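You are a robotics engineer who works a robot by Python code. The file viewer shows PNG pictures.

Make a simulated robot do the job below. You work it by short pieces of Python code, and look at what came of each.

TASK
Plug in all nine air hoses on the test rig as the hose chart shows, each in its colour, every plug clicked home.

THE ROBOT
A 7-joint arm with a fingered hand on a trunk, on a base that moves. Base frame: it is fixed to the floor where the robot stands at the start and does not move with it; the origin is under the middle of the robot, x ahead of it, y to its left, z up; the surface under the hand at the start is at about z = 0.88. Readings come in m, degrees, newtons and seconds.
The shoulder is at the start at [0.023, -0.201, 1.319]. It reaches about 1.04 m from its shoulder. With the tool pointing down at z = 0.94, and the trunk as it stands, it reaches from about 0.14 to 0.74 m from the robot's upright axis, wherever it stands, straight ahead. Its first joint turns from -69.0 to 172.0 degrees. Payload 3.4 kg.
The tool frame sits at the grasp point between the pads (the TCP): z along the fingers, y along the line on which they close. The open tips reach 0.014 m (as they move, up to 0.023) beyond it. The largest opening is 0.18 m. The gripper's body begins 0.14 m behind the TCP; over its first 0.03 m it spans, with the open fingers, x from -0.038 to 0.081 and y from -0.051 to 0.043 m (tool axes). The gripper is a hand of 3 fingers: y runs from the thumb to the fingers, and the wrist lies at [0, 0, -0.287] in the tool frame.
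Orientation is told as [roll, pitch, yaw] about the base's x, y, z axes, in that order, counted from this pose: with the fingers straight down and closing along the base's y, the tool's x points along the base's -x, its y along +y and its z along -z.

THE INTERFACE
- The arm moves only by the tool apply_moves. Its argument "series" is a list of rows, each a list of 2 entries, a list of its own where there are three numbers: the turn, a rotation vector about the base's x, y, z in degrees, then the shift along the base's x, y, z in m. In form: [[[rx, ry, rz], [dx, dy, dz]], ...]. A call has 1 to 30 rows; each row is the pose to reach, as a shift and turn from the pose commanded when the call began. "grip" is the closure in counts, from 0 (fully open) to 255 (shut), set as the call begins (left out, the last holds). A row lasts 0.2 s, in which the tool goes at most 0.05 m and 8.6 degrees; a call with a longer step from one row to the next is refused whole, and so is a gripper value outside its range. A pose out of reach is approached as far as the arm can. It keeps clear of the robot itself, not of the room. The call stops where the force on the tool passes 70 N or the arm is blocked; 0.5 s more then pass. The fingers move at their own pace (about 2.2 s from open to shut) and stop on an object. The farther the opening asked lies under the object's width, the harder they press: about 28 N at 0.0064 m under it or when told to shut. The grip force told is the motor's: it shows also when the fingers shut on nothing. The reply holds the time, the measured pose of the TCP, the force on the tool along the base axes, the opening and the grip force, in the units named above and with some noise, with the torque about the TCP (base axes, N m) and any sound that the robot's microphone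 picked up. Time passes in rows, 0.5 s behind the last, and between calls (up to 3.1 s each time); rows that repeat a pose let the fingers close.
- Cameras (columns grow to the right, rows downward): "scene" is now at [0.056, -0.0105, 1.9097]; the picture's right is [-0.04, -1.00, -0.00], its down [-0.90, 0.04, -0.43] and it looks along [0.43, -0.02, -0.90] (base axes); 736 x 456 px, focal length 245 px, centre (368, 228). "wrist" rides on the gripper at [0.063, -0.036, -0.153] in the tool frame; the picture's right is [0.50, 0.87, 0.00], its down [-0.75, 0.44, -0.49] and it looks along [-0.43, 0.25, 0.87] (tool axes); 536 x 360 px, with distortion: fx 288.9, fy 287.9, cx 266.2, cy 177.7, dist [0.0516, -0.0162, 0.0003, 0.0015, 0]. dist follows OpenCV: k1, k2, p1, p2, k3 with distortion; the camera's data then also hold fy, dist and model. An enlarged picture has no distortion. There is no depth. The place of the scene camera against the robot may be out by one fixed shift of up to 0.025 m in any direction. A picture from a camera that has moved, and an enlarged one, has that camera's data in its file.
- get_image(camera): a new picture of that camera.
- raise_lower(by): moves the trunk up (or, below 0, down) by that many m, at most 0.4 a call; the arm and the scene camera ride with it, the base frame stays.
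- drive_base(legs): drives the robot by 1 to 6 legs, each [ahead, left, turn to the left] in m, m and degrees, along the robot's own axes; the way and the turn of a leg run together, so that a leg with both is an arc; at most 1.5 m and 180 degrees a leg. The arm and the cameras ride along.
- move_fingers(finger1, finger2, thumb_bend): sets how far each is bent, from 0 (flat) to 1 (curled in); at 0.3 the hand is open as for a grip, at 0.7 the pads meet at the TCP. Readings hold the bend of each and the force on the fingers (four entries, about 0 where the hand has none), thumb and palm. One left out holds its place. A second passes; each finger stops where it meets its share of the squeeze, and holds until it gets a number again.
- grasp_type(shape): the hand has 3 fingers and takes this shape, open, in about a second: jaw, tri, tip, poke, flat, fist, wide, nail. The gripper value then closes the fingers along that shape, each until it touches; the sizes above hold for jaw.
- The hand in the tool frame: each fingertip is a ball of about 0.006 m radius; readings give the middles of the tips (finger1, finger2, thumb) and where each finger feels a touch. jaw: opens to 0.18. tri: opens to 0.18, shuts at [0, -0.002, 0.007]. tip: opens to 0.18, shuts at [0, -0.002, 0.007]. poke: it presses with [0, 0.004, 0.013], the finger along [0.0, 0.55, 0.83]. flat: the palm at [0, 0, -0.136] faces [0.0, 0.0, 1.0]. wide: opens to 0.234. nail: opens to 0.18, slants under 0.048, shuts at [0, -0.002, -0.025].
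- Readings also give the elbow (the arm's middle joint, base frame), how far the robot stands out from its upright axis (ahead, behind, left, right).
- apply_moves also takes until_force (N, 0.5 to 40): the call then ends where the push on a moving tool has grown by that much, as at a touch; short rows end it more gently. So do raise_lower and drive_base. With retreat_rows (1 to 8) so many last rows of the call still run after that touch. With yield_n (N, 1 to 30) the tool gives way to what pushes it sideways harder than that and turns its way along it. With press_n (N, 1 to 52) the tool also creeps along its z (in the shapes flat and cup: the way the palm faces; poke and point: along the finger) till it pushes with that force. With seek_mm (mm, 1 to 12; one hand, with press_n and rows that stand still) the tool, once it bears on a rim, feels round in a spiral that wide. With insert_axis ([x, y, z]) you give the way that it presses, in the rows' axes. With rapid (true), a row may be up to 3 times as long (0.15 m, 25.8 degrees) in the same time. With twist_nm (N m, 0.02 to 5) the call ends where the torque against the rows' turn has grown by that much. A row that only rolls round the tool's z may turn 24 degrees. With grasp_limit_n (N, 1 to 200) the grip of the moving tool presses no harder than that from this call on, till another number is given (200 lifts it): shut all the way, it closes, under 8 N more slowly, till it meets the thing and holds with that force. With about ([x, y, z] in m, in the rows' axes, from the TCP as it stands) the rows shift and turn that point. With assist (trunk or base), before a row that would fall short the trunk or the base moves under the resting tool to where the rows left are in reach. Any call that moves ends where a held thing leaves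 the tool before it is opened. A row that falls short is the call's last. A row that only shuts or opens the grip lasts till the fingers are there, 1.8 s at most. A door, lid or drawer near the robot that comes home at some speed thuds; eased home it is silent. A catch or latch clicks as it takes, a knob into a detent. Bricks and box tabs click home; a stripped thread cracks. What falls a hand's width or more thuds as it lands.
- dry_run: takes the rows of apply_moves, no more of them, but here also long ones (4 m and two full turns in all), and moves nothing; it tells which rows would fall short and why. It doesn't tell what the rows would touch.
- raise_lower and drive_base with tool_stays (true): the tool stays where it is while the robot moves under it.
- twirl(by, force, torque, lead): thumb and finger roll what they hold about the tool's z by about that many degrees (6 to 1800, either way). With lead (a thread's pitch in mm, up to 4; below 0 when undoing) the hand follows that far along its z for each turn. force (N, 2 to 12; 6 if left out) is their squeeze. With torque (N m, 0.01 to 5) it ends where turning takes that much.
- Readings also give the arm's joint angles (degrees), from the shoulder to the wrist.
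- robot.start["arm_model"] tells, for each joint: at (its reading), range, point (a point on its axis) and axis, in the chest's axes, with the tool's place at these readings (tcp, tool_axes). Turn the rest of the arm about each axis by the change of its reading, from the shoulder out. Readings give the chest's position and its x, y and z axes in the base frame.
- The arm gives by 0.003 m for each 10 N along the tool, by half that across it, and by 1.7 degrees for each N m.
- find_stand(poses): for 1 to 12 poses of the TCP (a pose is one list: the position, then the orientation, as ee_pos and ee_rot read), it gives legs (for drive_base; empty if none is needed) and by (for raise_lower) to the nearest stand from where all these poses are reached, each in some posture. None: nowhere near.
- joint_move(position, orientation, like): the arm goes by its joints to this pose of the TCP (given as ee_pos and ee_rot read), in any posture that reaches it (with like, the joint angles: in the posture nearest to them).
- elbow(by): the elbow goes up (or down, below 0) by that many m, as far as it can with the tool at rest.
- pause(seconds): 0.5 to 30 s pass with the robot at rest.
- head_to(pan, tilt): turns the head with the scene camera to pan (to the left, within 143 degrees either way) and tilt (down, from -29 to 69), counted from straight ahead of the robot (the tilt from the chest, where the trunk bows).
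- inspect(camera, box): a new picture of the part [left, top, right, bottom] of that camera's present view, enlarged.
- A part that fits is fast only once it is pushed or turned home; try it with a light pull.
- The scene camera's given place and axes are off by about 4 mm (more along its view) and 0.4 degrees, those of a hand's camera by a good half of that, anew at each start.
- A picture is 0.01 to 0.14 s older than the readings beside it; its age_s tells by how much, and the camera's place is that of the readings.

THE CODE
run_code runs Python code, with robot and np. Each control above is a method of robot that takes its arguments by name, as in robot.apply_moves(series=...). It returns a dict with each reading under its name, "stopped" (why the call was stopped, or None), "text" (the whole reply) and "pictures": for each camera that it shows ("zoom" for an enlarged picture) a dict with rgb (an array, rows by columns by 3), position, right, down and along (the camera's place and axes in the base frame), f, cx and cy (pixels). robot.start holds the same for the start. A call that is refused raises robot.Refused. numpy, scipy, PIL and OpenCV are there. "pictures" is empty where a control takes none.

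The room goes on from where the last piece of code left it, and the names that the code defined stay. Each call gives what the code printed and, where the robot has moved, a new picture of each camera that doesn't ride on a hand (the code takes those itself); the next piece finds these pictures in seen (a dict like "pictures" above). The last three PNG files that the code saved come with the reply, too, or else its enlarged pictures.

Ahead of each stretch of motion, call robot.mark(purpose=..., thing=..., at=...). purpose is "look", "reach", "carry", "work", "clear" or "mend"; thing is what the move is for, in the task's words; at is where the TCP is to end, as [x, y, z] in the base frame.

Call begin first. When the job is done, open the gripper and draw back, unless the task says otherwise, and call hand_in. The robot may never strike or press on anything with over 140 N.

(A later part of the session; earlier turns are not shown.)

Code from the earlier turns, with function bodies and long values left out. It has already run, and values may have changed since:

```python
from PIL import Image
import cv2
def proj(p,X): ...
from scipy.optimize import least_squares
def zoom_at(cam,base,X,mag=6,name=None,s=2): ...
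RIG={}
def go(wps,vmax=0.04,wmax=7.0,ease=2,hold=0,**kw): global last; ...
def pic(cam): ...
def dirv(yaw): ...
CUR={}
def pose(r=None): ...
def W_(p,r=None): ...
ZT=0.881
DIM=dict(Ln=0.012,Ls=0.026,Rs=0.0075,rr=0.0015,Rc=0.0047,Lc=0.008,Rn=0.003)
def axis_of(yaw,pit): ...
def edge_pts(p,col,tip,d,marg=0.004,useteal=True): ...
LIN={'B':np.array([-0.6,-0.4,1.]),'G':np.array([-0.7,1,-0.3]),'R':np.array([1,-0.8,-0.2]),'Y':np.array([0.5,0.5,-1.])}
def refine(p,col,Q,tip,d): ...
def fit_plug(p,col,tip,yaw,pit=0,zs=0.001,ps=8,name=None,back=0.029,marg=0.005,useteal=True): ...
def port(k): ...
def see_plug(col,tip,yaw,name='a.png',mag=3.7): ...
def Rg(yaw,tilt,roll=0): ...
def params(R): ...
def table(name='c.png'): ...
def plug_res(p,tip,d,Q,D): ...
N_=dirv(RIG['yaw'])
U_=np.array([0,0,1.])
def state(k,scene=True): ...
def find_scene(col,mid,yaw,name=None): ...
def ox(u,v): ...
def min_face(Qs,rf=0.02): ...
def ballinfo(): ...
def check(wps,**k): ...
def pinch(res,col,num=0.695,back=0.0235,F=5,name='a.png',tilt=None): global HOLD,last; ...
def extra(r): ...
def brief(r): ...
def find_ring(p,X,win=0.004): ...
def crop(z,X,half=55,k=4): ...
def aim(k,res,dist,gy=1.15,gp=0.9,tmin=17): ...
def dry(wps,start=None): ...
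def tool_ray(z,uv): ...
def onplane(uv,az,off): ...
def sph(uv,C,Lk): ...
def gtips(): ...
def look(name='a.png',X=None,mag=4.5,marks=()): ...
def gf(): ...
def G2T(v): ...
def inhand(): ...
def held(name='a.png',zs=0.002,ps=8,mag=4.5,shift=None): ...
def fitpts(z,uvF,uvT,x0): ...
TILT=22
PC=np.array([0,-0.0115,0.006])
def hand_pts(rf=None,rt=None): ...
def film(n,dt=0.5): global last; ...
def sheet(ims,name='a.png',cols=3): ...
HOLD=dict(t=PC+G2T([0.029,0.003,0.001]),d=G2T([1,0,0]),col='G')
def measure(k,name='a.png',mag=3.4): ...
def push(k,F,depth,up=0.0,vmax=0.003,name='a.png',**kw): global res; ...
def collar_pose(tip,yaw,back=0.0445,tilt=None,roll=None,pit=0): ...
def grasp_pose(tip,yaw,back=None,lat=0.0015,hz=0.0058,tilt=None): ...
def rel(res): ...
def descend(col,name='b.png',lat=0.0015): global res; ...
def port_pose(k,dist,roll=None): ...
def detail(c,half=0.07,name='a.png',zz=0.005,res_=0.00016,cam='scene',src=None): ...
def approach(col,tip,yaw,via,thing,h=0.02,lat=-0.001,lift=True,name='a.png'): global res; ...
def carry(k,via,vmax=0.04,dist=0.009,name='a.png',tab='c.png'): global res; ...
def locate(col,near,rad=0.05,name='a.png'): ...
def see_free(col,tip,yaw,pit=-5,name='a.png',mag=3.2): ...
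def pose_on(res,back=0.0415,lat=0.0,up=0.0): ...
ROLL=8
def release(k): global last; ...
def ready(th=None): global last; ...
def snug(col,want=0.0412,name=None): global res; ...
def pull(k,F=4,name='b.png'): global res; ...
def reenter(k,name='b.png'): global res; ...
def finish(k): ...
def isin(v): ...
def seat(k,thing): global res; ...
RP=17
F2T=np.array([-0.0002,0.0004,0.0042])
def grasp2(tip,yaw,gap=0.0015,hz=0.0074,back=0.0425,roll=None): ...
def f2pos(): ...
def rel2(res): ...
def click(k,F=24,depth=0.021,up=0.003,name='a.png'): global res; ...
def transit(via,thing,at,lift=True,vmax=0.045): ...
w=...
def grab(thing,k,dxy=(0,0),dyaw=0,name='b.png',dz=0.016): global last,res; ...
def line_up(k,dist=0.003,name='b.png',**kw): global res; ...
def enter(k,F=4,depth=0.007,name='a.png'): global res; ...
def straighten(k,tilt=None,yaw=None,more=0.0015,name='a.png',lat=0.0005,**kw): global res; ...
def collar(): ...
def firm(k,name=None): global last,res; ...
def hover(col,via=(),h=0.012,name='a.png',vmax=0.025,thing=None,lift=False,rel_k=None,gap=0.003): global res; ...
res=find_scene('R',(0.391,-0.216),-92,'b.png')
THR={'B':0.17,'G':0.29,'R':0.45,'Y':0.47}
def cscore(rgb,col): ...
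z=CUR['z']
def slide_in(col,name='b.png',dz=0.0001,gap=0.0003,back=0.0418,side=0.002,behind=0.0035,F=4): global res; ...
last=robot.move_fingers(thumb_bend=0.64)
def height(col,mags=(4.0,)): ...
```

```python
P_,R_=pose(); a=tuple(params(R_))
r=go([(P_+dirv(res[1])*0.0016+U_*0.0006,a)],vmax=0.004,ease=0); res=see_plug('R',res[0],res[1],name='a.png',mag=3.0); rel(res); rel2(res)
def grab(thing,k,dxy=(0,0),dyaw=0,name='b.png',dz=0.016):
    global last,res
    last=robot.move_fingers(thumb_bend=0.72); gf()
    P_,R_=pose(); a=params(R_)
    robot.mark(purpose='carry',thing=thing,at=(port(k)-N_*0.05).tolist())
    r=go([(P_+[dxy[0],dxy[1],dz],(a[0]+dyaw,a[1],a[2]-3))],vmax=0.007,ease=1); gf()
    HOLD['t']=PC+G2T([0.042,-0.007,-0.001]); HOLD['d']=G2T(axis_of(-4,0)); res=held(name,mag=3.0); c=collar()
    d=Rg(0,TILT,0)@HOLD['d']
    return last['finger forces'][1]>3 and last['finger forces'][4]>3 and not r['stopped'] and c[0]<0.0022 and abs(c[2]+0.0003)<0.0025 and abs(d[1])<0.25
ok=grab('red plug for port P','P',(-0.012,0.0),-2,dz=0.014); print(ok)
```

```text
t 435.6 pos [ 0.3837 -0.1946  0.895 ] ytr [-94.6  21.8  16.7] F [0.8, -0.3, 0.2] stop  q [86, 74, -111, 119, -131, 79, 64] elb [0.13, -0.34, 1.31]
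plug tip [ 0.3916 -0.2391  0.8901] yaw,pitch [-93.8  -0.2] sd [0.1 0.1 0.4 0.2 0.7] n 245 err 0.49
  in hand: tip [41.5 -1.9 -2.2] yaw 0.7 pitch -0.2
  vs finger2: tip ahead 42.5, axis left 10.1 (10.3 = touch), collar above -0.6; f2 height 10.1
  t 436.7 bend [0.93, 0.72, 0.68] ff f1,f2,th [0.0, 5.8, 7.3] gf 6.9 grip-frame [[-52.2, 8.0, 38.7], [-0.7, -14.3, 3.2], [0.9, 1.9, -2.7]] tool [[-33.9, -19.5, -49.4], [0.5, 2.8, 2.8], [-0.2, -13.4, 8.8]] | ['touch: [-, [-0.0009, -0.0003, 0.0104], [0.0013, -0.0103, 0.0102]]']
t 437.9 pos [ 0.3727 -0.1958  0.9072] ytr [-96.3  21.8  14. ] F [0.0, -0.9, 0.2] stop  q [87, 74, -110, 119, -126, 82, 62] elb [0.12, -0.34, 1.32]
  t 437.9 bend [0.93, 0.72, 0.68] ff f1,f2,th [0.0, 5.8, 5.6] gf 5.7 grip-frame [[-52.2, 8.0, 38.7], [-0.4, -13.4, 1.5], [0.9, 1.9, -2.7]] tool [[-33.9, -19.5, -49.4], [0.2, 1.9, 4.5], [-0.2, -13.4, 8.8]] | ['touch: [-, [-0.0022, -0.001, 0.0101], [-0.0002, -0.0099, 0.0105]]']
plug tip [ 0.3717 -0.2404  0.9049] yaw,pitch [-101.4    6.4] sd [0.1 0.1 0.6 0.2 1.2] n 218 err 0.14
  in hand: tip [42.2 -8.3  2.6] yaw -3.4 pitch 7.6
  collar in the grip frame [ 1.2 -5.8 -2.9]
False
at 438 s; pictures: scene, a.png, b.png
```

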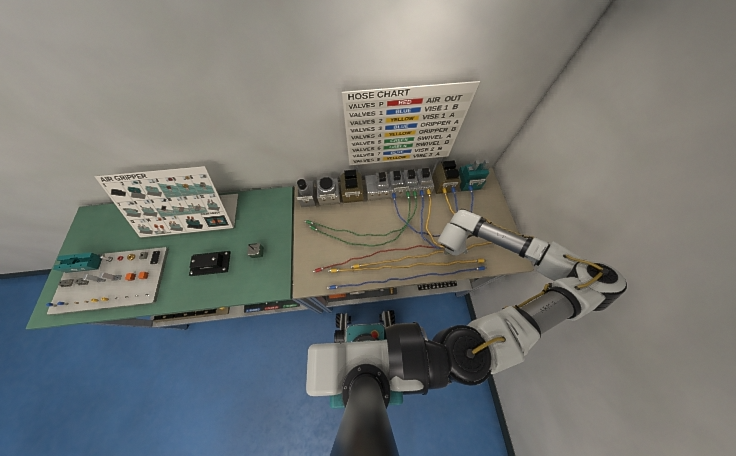

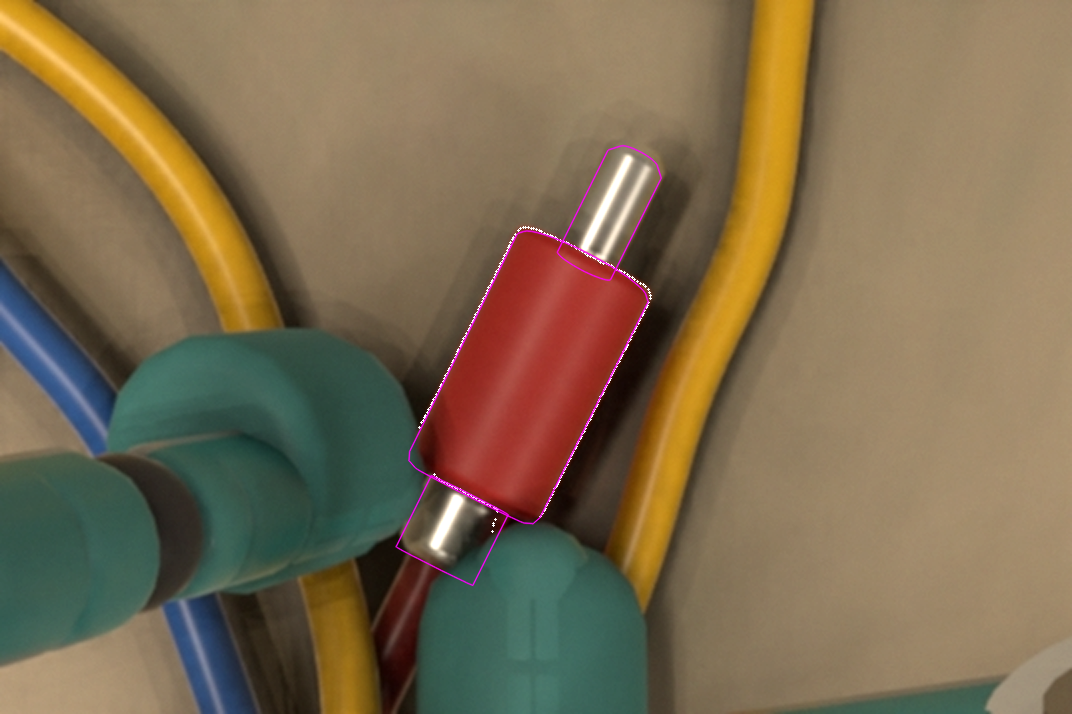

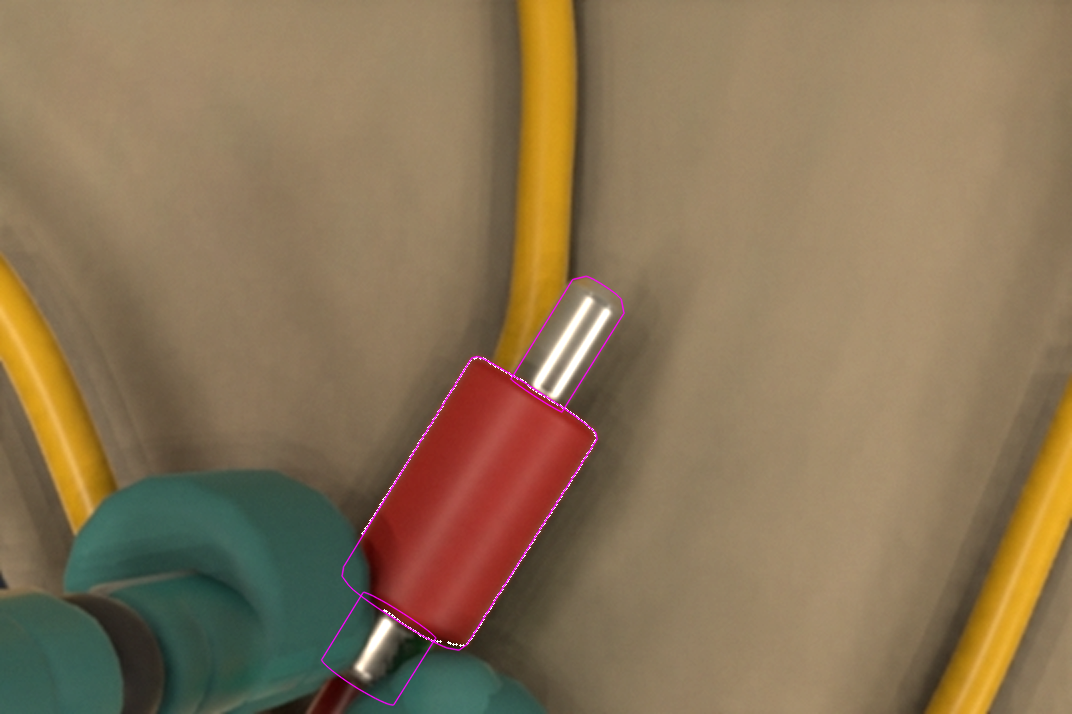

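```python
P_,R_=pose(); a0=params(R_); F=f2pos(); print(F)
a=(-103,TILT+1,RP); Fn=np.array([0.336,-0.190,0.8922])
wps=[(np.array([0.350,-0.193,P_[2]-0.001]),(-101,TILT+1,16)),(Fn-Rg(*a)@F2T+[0.001,0,0.005],a),(Fn-Rg(*a)@F2T,a)]
if check(wps,vmax=0.008):
    robot.mark(purpose='mend',thing='red plug for port P',at=wps[-1][0].tolist())
    r=go(wps,vmax=0.008,ease=1,hold=1,until_force=3); gf(); res=held('a.png',mag=2.4); collar(); rel2(res)
    w=pic('wrist'); Image.fromarray(cv2.resize(w['rgb'],None,fx=2,fy=2,interpolation=cv2.INTER_CUBIC)).save('b.png')
```

```text
[ 0.37311774 -0.19722672  0.90324653]
8 rows; face room 250 mm; every row is in reach
t 440.2 pos [ 0.334  -0.1887  0.8985] ytr [-102.6   23.4   16.8] F [0.1, -0.3, -0.3] stop  q [87, 73, -113, 125, -130, 86, 76] elb [0.13, -0.33, 1.31]
  t 440.2 bend [0.93, 0.72, 0.68] ff f1,f2,th [0.1, 5.7, 5.1] gf 5.3 grip-frame [[-52.2, 8.0, 38.7], [-2.0, -13.4, 1.3], [0.9, 1.9, -2.7]] tool [[-33.9, -19.5, -49.4], [-1.4, 1.9, 4.0], [-0.2, -13.4, 8.8]] | ['touch: [-, [-0.0005, -0.0014, 0.0096], [-0.0008, -0.0103, 0.0105]]']
plug tip [ 0.3296 -0.2333  0.8895] yaw,pitch [-106.3   -4.5] sd [0.1 0.2 0.5 0.2 1.3] n 223 err 0.11
  in hand: tip [42.  -8.9 -5.7] yaw -4.9 pitch -4.6
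  collar in the grip frame [ 0.8 -5.3 -2.4]
  vs finger2: tip ahead 42.6, axis left 7.5 (10.3 = touch), collar above -4.9; f2 height 13.6
at 440 s; pictures: scene, a.png, b.png
```

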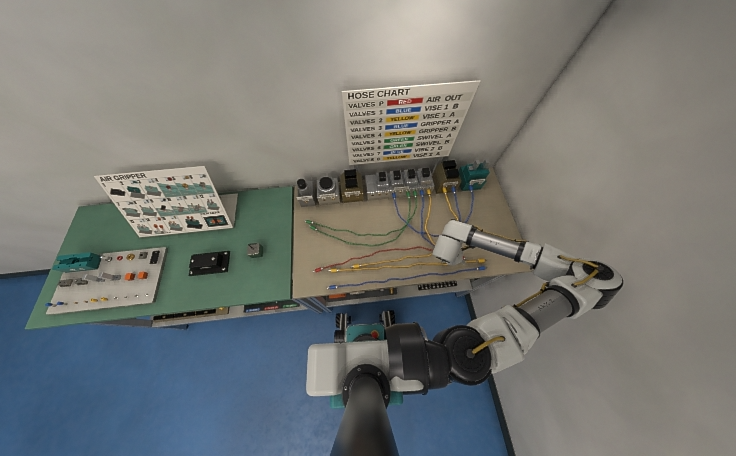

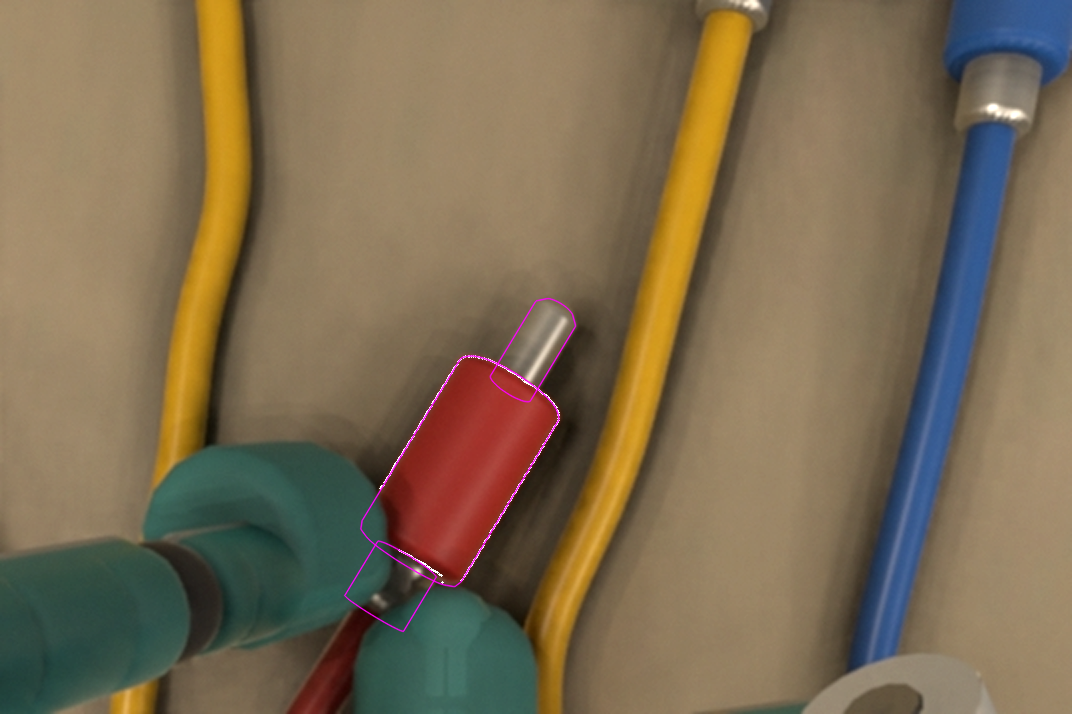

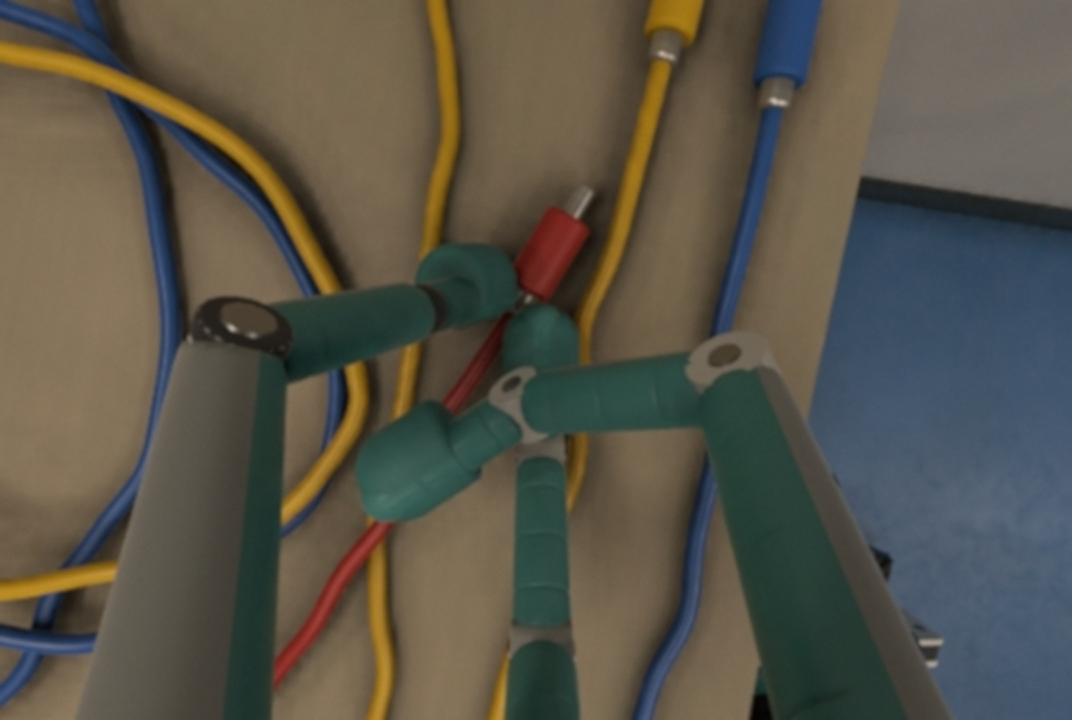

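```python
last=robot.move_fingers(thumb_bend=0.635); gf()
res=see_plug('R',res[0],res[1],name='a.png',mag=3.0); rel(res); rel2(res)
G1,a=grasp2(res[0],res[1],gap=0.0012,hz=0.010,back=0.043); G,a=grasp2(res[0],res[1],gap=0.001,hz=0.003,back=0.043)
r=go([(G1,a),(G,a)],vmax=0.002,ease=0,until_force=2.5); gf()
res=see_plug('R',res[0],res[1],name='b.png',mag=3.0); rel(res); rel2(res); height('R',(3.0,))
```

```text
t 441.5 bend [0.93, 0.72, 0.63] ff f1,f2,th [0.0, 0.1, 0.1] gf 0.0 grip-frame [[-52.2, 8.0, 38.7], [-1.3, -11.9, 2.1], [0.2, 11.6, -1.3]] tool [[-33.9, -19.5, -49.4], [-0.4, 0.4, 3.6], [-0.3, -23.1, 7.3]] | []
plug tip [ 0.3334 -0.2353  0.889 ] yaw,pitch [-107.9   -1.3] sd [0.1 0.1 0.3 0.2 0.6] n 244 err 0.38
  in hand: tip [42.9 -5.1 -7.3] yaw -5.4 pitch -1.0
  vs finger2: tip ahead 43.0, axis left 12.8 (10.3 = touch), collar above -5.2; f2 height 13.5
t 443.8 pos [ 0.3365 -0.1885  0.89  ] ytr [-107.8   22.1   16.9] F [0.2, -0.8, 4.3] stop stopped in row 6: the force on the tool changed by as much a q [86, 72, -112, 122, -129, 86, 80] elb [0.13, -0.33, 1.31]
  t 443.8 bend [0.93, 0.72, 0.63] ff f1,f2,th [0.0, 4.3, 0.0] gf 1.8 grip-frame [[-52.2, 8.0, 38.7], [-1.2, -11.8, 2.5], [0.5, 12.1, -1.2]] tool [[-33.9, -19.5, -49.4], [-0.2, 0.3, 3.2], [0.0, -23.6, 7.3]] | ['touch: [-, [-0.0046, 0.0074, 0.0062], -]']
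plug tip [ 0.3345 -0.2349  0.8895] yaw,pitch [-107.5   -0.7] sd [0.1 0.1 0.3 0.2 0.5] n 266 err 0.34
  in hand: tip [42.5  0.1  1.4] yaw 0.2 pitch -0.9
  vs finger2: tip ahead 43.5, axis left 11.2 (10.3 = touch), collar above 3.7; f2 height 5.1
plug tip [ 0.3344 -0.2347  0.8905] yaw,pitch [-107.6   -0.9] sd [0.1 0.1 0.4 0.2 0.6] n 266 err 0.28
  sleeve centre above finger 2 [4.8]
at 444 s; pictures: scene, b.png, a.png
```

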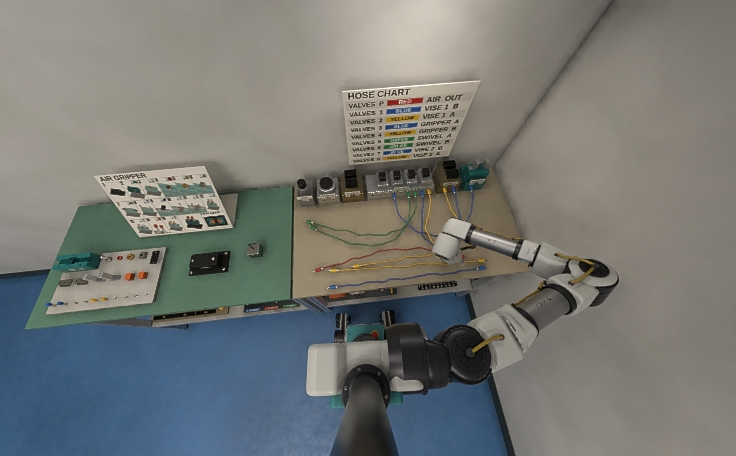

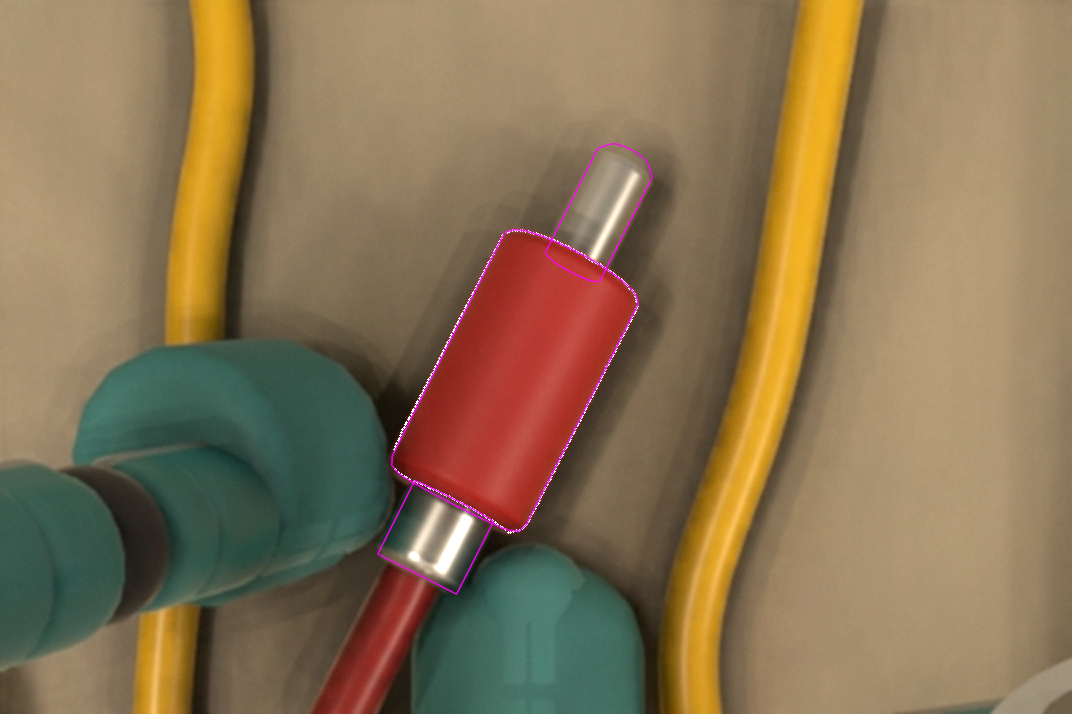

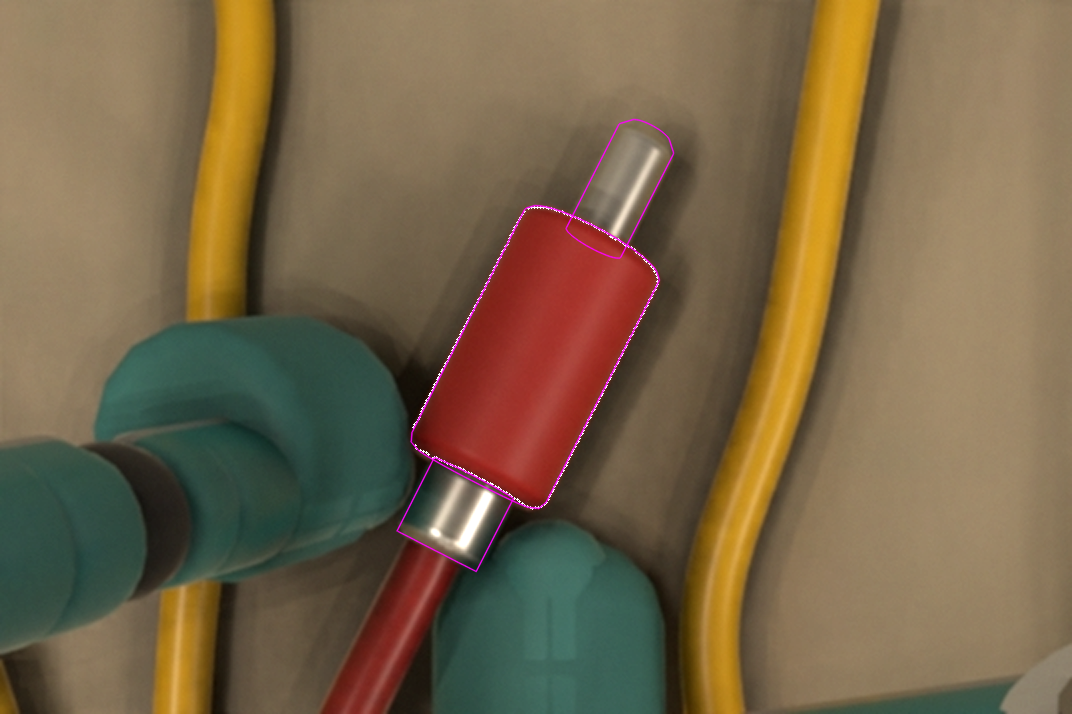

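```python
DIM0=dict(DIM); DIMS={'B':DIM0,'G':DIM0,'Y':DIM0}
sol=[]
for mag in (2.8,3.0):
    z=W_(zoom_at('wrist',W_(w),res[0]-0.022*dirv(res[1]),mag)); t,y,pt=fit_plug(z,'R',res[0],res[1],pit=-0.7,zs=0.004,ps=0.7,name=None,marg=0.006,back=0.025)
    Q,px=edge_pts(z,'R',t,axis_of(y,pt),marg=0.002); Q=refine(z,'R',Q,t,axis_of(y,pt))
    def g(x):
        D=dict(DIM0); D['Ls']=x[3]/1e3; D['Rs']=x[4]/1e3
        return plug_res(z,np.r_[x[:2]/1e3,0.8880],axis_of(x[2],-0.7),Q,D)
    s=least_squares(g,np.r_[t[:2]*1e3,y,25.7,7.4],loss='soft_l1',f_scale=0.3); print(s.x.round(2),np.median(np.abs(s.fun)).round(2)); sol.append(s.x[3:]/1e3)
DR=dict(DIM0); DR['Ls'],DR['Rs']=np.mean(sol,0); DIMS['R']=DR
_fit=fit_plug
def fit_plug(p,col,*a,**k):
    global DIM
    DIM=DIMS[col]; return _fit(p,col,*a,**k)
res=see_plug('R',res[0],res[1],name=None,mag=3.0); rel2(res)
G,a=grasp2(res[0],res[1],gap=0.0,hz=0.0072,back=0.0418)
r=go([(G,a)],vmax=0.004,ease=0); gf(); res=see_plug('R',res[0],res[1],name='a.png',mag=3.0); rel(res); rel2(res)
```

```text
plug tip [ 0.3344 -0.2347  0.8903] yaw,pitch [-107.5   -0.9] sd [0.1 0.1 0.4 0.2 0.6] n 246 err 0.24
[ 334.59 -235.2  -107.59   25.9     7.53] 0.12
plug tip [ 0.3344 -0.2347  0.8903] yaw,pitch [-107.5   -0.9] sd [0.1 0.1 0.4 0.2 0.6] n 266 err 0.26
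[ 334.56 -235.2  -107.6    25.9     7.53] 0.13
plug tip [ 0.3346 -0.2351  0.888 ] yaw,pitch [-107.6   -1.2] sd [0.1 0.1 0.3 0.2 0.5] n 266 err 0.11
  vs finger2: tip ahead 43.6, axis left 11.5 (10.3 = touch), collar above 2.2; f2 height 5.1
t 444.8 pos [ 0.3373 -0.1906  0.8907] ytr [-107.9   22.    17.2] F [0.8, 1.9, 3.1] stop  q [86, 73, -112, 123, -129, 86, 80] elb [0.13, -0.33, 1.31]
  t 444.8 bend [0.93, 0.72, 0.63] ff f1,f2,th [0.0, 2.3, 0.0] gf 0.9 grip-frame [[-52.2, 8.0, 38.7], [-0.2, -11.7, 1.1], [0.5, 12.1, -1.2]] tool [[-33.9, -19.5, -49.4], [0.2, 0.2, 4.9], [0.0, -23.6, 7.3]] | ['touch: [-, [0.0014, 0.002, 0.0111], -]']
plug tip [ 0.3353 -0.2359  0.8876] yaw,pitch [-107.4   -1.2] sd [0.1 0.1 0.3 0.2 0.5] n 256 err 0.11
  in hand: tip [41.5 -0.9 -0.9] yaw 0.0 pitch -1.3
  vs finger2: tip ahead 42.4, axis left 10.9 (10.3 = touch), collar above 1.1; f2 height 5.8
at 445 s; pictures: scene, a.png
```

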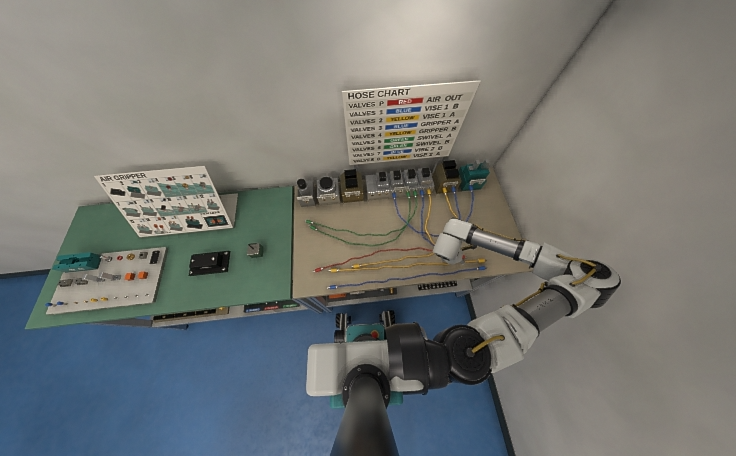

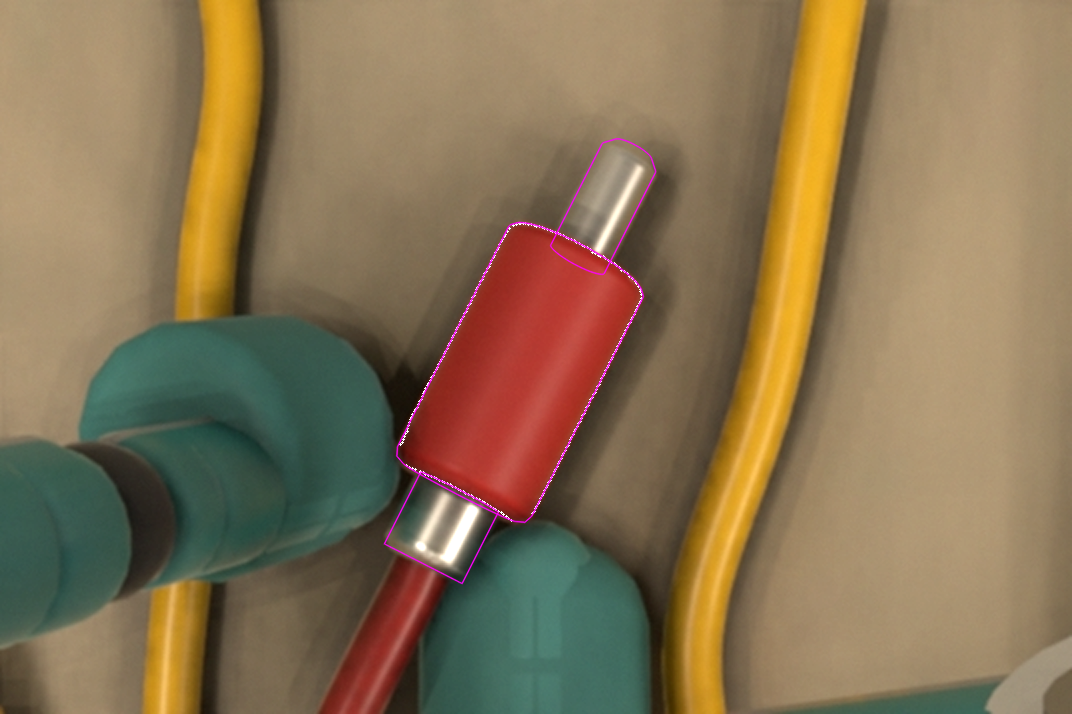

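```python
ok=grab('red plug for port P','P',(0.003,-0.001),3,dz=0.018); print(ok)
```

```text
t 446.1 bend [0.93, 0.72, 0.68] ff f1,f2,th [0.0, 4.8, 6.9] gf 5.5 grip-frame [[-52.2, 8.0, 38.7], [-0.6, -12.9, 2.0], [1.3, 3.6, -2.7]] tool [[-33.9, -19.5, -49.4], [0.2, 1.4, 3.9], [0.2, -15.1, 9.0]] | ['touch: [-, [-0.0001, -0.0021, 0.0054], [-0.0003, -0.0133, 0.0102]]']
t 447.3 pos [ 0.3393 -0.1904  0.9061] ytr [-105.    21.6   14.1] F [-0.8, 0.2, -0.1] stop  q [88, 74, -111, 122, -125, 86, 73] elb [0.12, -0.33, 1.32]
  t 447.3 bend [0.93, 0.72, 0.68] ff f1,f2,th [0.0, 4.8, 4.9] gf 5.5 grip-frame [[-52.2, 8.0, 38.7], [-1.8, -13.4, 1.6], [1.3, 3.6, -2.7]] tool [[-33.9, -19.5, -49.4], [-1.1, 1.9, 3.8], [0.2, -15.1, 9.0]] | ['touch: [-, [0.0007, -0.0035, 0.0054], [0.0004, -0.0107, 0.0077]]']
plug tip [ 0.3304 -0.2336  0.9023] yaw,pitch [-112.5    0.3] sd [0.1 0.1 0.6 0.2 1.2] n 217 err 0.18
  in hand: tip [41.8 -9.9  1.5] yaw -7.2 pitch 2.5
  collar in the grip frame [ 0.7 -4.7 -0.3]
True
at 447 s; pictures: scene, b.png
```

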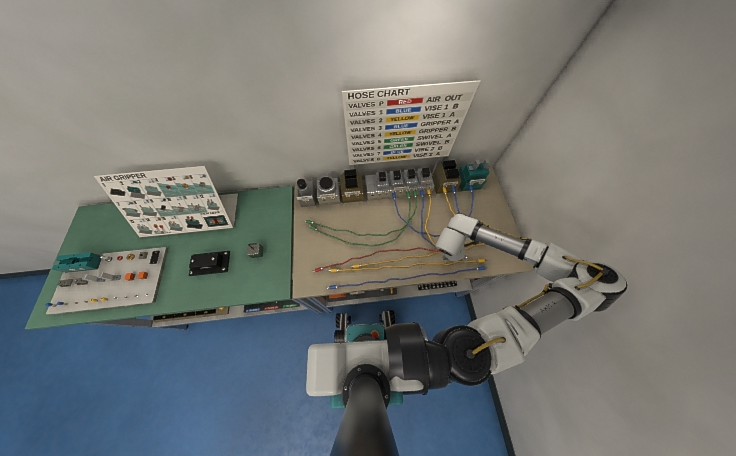

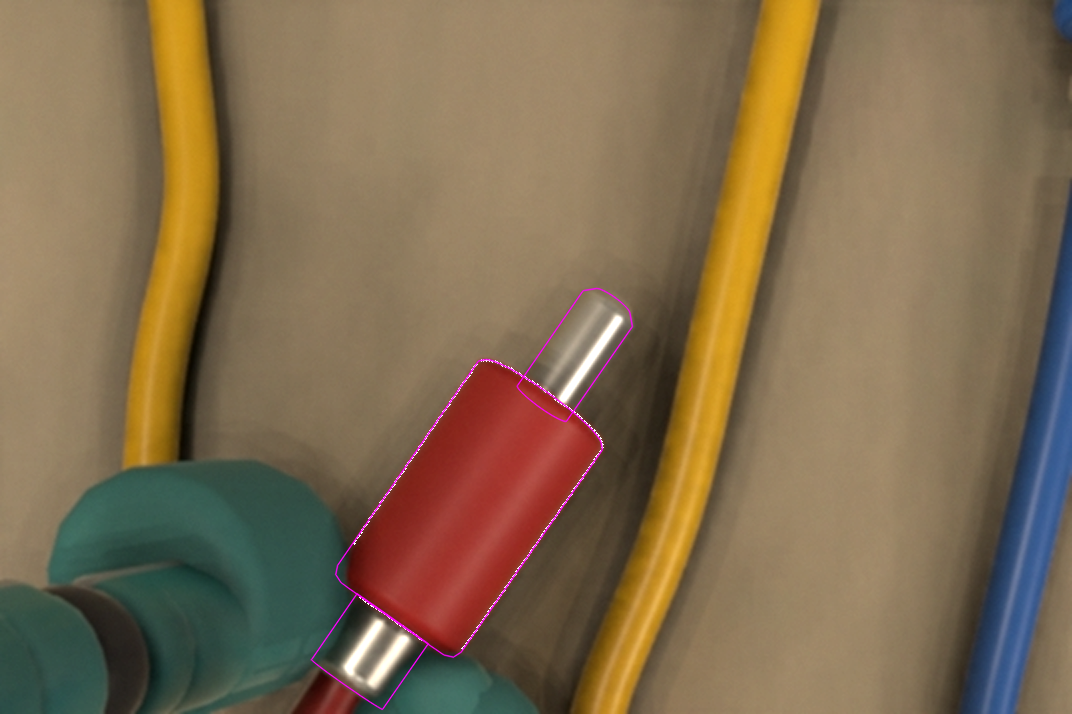

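```python
def carry(k,via,vmax=0.04,dist=0.009,name='a.png',tab='c.png'):
    global res
    CUR['shift']=np.zeros(3); Pp,ap=port_pose(k,dist)
    wps=[(np.array(p[:3],float),(p[3],TILT+(p[4] if len(p)>4 else 0),ROLL+(3 if i==0 else 0))) for i,p in enumerate(via)]+[(Pp-N_*0.022+U_*0.004,ap),(Pp,ap)]
    if not check(wps,vmax=vmax): return False
    r=go(wps,vmax=vmax,hold=1); gf()
    if tab: table(tab)
    if r['stopped']: return False
    res=measure(k,name,mag=2.8); collar(); return True
print(carry('P',[(0.357,-0.178,0.96,-92,6),(0.475,-0.145,0.972,-55,8),(0.555,-0.035,0.972,-15,8),(0.565,0.095,0.957,12,5)],dist=0.012,vmax=0.038))
```

```text
22 rows; face room 30 mm; every row is in reach
t 452.2 pos [0.6007 0.1469 0.9325] ytr [11.  20.8  8.2] F [0.7, -0.2, -0.2] stop  q [92, 37, -110, 87, -97, 50, -46] elb [0.31, -0.18, 1.33]
  t 452.2 bend [0.93, 0.72, 0.68] ff f1,f2,th [0.0, 4.9, 5.0] gf 5.1 grip-frame [[-52.2, 8.0, 38.7], [-1.8, -13.4, 1.6], [1.3, 3.6, -2.7]] tool [[-33.9, -19.5, -49.4], [-1.1, 1.9, 3.8], [0.2, -15.1, 9.0]] | ['touch: [-, [-0.0014, -0.0027, 0.0049], [0.0008, -0.0108, 0.0081]]']
  rings ['P', '1'] camera shift [0.5 0.3 0.1] res [-0.2 -0.1  0.4  0.2]
plug tip [0.6441 0.1592 0.9283] yaw,pitch [5.6 4.6] sd [0.1 0.1 0.7 0.2 1.2] n 200 err 0.16
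  in hand: tip [42.3 -8.6  1.7] yaw -4.7 pitch 6.5
  => to port (fwd,left,up) [10.4  1.9 -2.1] yaw err 2.1 pitch 4.6
  collar in the grip frame [ 1.2 -5.2 -3. ]
True
at 452 s; pictures: scene, c.png, a.png
```

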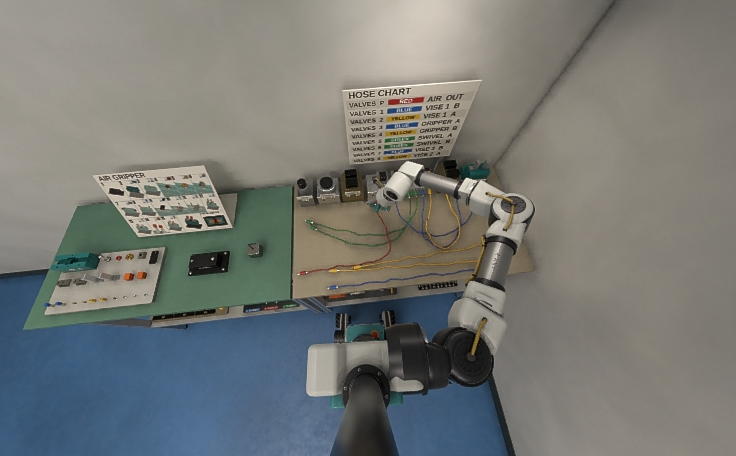

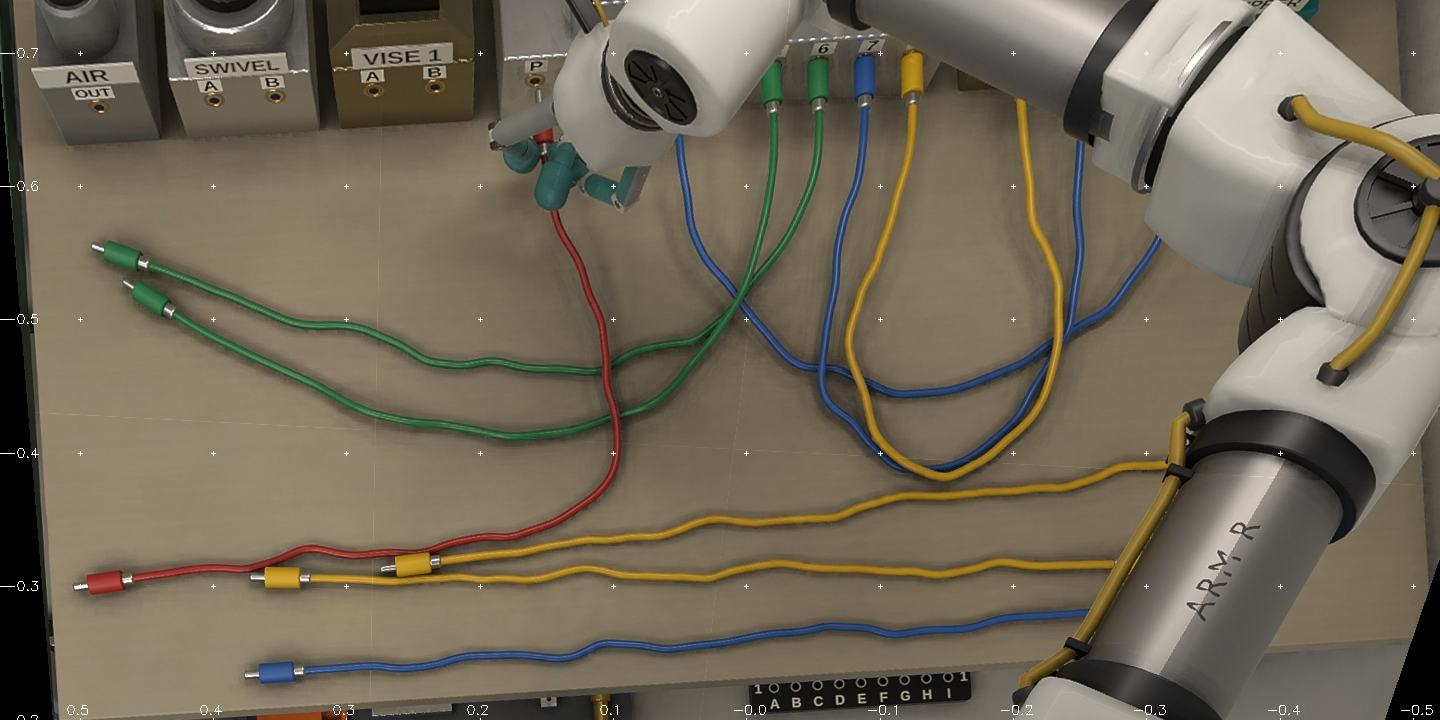

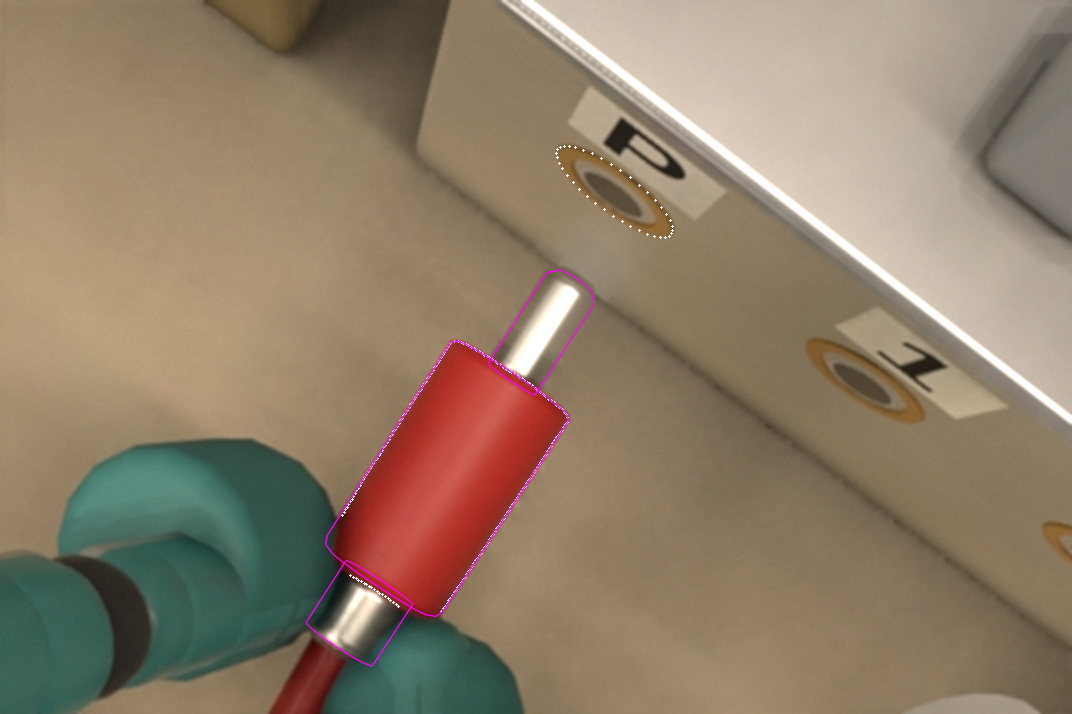

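```python
print(LIN)
P_,R_=pose(); d=R_@HOLD['d']; t=P_+R_@HOLD['t']; keep=dict(HOLD); LIN0=dict(LIN)
zz=[]
for mag in (2.8,4.5):
    z=W_(zoom_at('wrist',W_(w),t-0.02*d,mag)); zz.append(z)
    u,v=proj(z,t-0.025*d+0.004*dirv(res[1]-90))[0].astype(int); Fc=np.median(z['rgb'][v-3:v+4,u-3:u+4].reshape(-1,3),0); print('sleeve colour',Fc)
    for nm,l in (('bg-null',LIN0['R']),('fg-null',-np.array([-(Fc[1]+Fc[2])/2/Fc[0],0.5,0.5]))):
        for dn,D in (('D0',DIM0),('DR',DR)):
            LIN['R']=l; DIMS['R']=D; print(mag,nm,dn,end=' ')
            tt,y,pt=fit_plug(z,'R',t,res[1],res[2],zs=0.004,back=0.028)
            print('      collar',(Rg(0,TILT,0)@(R_.T@(tt-0.0415*axis_of(y,pt)-P_)-PC)*1e3).round(1))
LIN['R']=LIN0['R']; DIMS['R']=DR
Image.fromarray(np.clip(cv2.resize(zz[1]['rgb'],None,fx=2,fy=2,interpolation=cv2.INTER_CUBIC)*1.4,0,255).astype(np.uint8)).save('a.png')
```

```text
{'B': array([-0.6, -0.4,  1. ]), 'G': array([-0.7,  1. , -0.3]), 'R': array([ 1. , -0.8, -0.2]), 'Y': array([ 0.5,  0.5, -1. ])}
sleeve colour [137.  39.  32.]
2.8 bg-null D0 plug tip [0.6431 0.1589 0.9317] yaw,pitch [5.6 4.8] sd [0.1 0.1 0.6 0.2 1.1] n 197 err 0.14
      collar [ 0.6 -4.6  0.3]
2.8 bg-null DR plug tip [0.6437 0.1589 0.9278] yaw,pitch [5.7 4.8] sd [0.1 0.1 0.6 0.2 1.1] n 197 err 0.1
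      collar [ 1.3 -5.4 -3.5]
2.8 fg-null D0 plug tip [0.643  0.159  0.9325] yaw,pitch [5.6 4.6] sd [0.1 0.1 0.6 0.2 1.2] n 197 err 0.09
      collar [ 0.5 -4.4  1.2]
2.8 fg-null DR plug tip [0.6436 0.1589 0.9287] yaw,pitch [5.6 4.5] sd [0.1 0.1 0.7 0.2 1.2] n 197 err 0.07
      collar [ 1.1 -5.1 -2.4]
sleeve colour [143.  41.  34.]
4.5 bg-null D0 plug tip [0.6428 0.1589 0.9334] yaw,pitch [5.6 4.7] sd [0.1 0.1 0.3 0.1 0.7] n 187 err 0.14
      collar [ 0.3 -4.3  2. ]
4.5 bg-null DR plug tip [0.6434 0.1588 0.9296] yaw,pitch [5.6 4.7] sd [0.1 0.1 0.4 0.1 0.7] n 220 err 0.12
      collar [ 0.9 -5.  -1.6]
4.5 fg-null D0 plug tip [0.6428 0.1589 0.9335] yaw,pitch [5.6 4.9] sd [0.1 0.  0.4 0.1 0.7] n 187 err 0.12
      collar [ 0.3 -4.3  2. ]
4.5 fg-null DR plug tip [0.6435 0.1588 0.9297] yaw,pitch [5.6 4.7] sd [0.1 0.  0.4 0.1 0.7] n 220 err 0.09
      collar [ 1.  -5.  -1.6]
at 452 s; pictures: a.png
```

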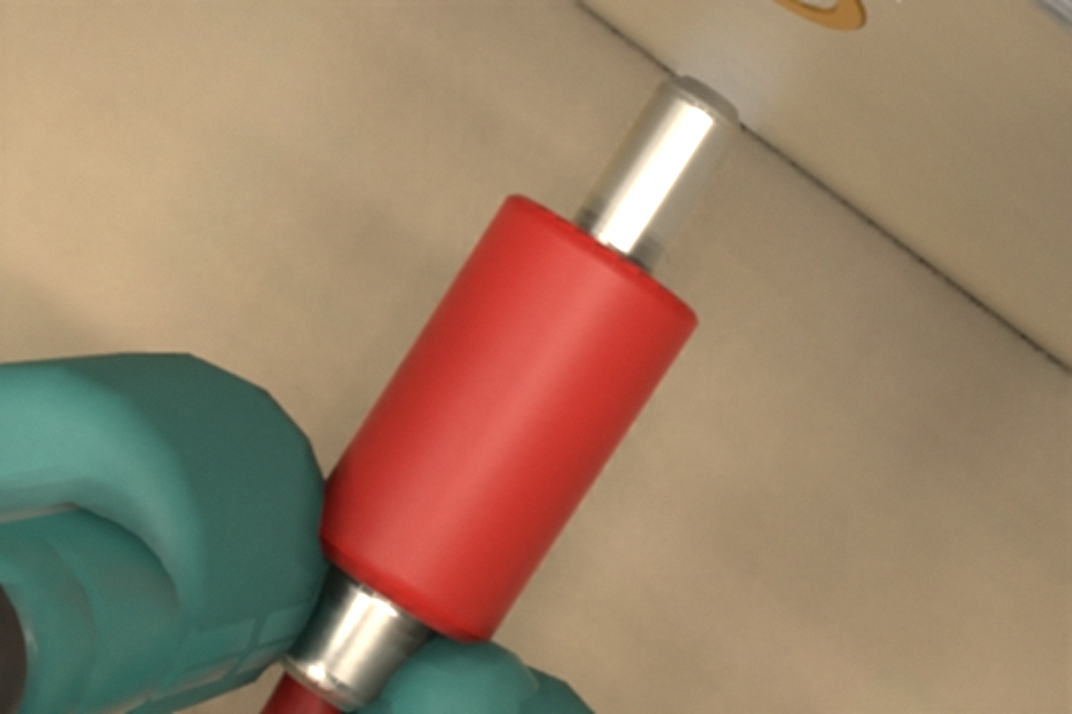

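```python
LIN['R']=np.array([0.26,-0.5,-0.5]); DR['Rs']=0.00746; DR['Ls']=0.0258
k='P'; res=measure(k,None,mag=2.8); collar()
def lead_in(k,thing):
    global res
    robot.mark(purpose='work',thing=thing,at=(port_pose(k,-0.012)[0]).tolist())
    v=line_up(k,0.003,name='b.png'); collar()
    if abs(v[1])>0.003 or abs(v[2])>0.003 or abs(res[1]-RIG['yaw'])>5 or abs(res[2])>6: print('NOT LINED UP'); return False
    v=enter(k,name='a.png',depth=0.008); collar()
    if not (v[0]<-0.003 and abs(res[1]-RIG['yaw'])<8 and abs(res[2])<8): print('NOT IN'); return False
    return True
print(lead_in(k,'red plug into port P'))
```

```text
rings ['P', '1'] camera shift [0.5 0.2 0.1] res [-0.1 -0.1  0.3  0.2]
plug tip [0.6439 0.1592 0.9303] yaw,pitch [5.6 4.7] sd [0.1 0.1 0.6 0.2 1.1] n 202 err 0.06
  in hand: tip [42.  -8.2  3.6] yaw -4.6 pitch 6.6
  => to port (fwd,left,up) [10.6  1.8 -4.1] yaw err 2.1 pitch 4.7
  collar in the grip frame [ 0.9 -4.9 -1.2]
t 453.4 pos [0.6065 0.1521 0.9322] ytr [ 8.3 15.9  8.1] F [0.8, 0.0, -0.2] stop  q [91, 34, -109, 81, -91, 54, -48] elb [0.32, -0.16, 1.32]
  t 453.4 bend [0.93, 0.72, 0.68] ff f1,f2,th [0.1, 4.9, 4.9] gf 4.7 grip-frame [[-52.2, 8.0, 38.7], [-1.8, -13.4, 1.6], [1.3, 3.6, -2.7]] tool [[-33.9, -19.5, -49.4], [-1.1, 1.9, 3.8], [0.2, -15.1, 9.0]] | ['touch: [-, [-0.0015, -0.0027, 0.0051], [0.0006, -0.011, 0.0076]]']
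  rings ['P', '1'] camera shift [ 0.4 -0.2 -0.1] res [ 0.1  0.1 -0.2 -0.1]
plug tip [0.6496 0.1626 0.927 ] yaw,pitch [3.9 1.1] sd [0.1 0.1 0.6 0.2 1.1] n 202 err 0.09
  in hand: tip [41.9 -7.9  4.5] yaw -4.2 pitch 7.8
  => to port (fwd,left,up) [ 4.7 -1.2 -0.8] yaw err 0.4 pitch 1.1
  collar in the grip frame [ 0.9 -4.9 -1.1]
t 454.8 pos [0.6122 0.1528 0.9311] ytr [ 8.4 15.9  8.1] F [-2.2, 0.6, -0.6] stop stopped in row 4: the force on the tool changed by as much a q [91, 33, -109, 80, -91, 54, -50] elb [0.33, -0.16, 1.32]
  t 454.8 bend [0.93, 0.72, 0.68] ff f1,f2,th [0.1, 4.8, 6.5] gf 5.2 grip-frame [[-52.2, 8.0, 38.7], [-2.0, -12.4, 0.8], [1.3, 3.6, -2.7]] tool [[-33.9, -19.5, -49.4], [-1.6, 0.9, 4.5], [0.2, -15.1, 9.0]] | ['touch: [-, [-0.0015, -0.0029, 0.0055], [0.0034, -0.0116, 0.0083]]']
  rings ['1'] camera shift [ 0.6 -0.   0. ] res [ 0. -0.]
plug tip [0.6543 0.1628 0.9266] yaw,pitch [2.7 2.3] sd [0.1 0.1 0.6 0.2 1.1] n 192 err 0.11
  in hand: tip [40.6 -8.3  5.1] yaw -5.4 pitch 9.2
  => to port (fwd,left,up) [-0.1 -1.1 -0.4] yaw err -0.9 pitch 2.3
  collar in the grip frame [-0.2 -4.4 -1.5]
NOT IN
False
at 455 s; pictures: scene, b.png, a.png
```

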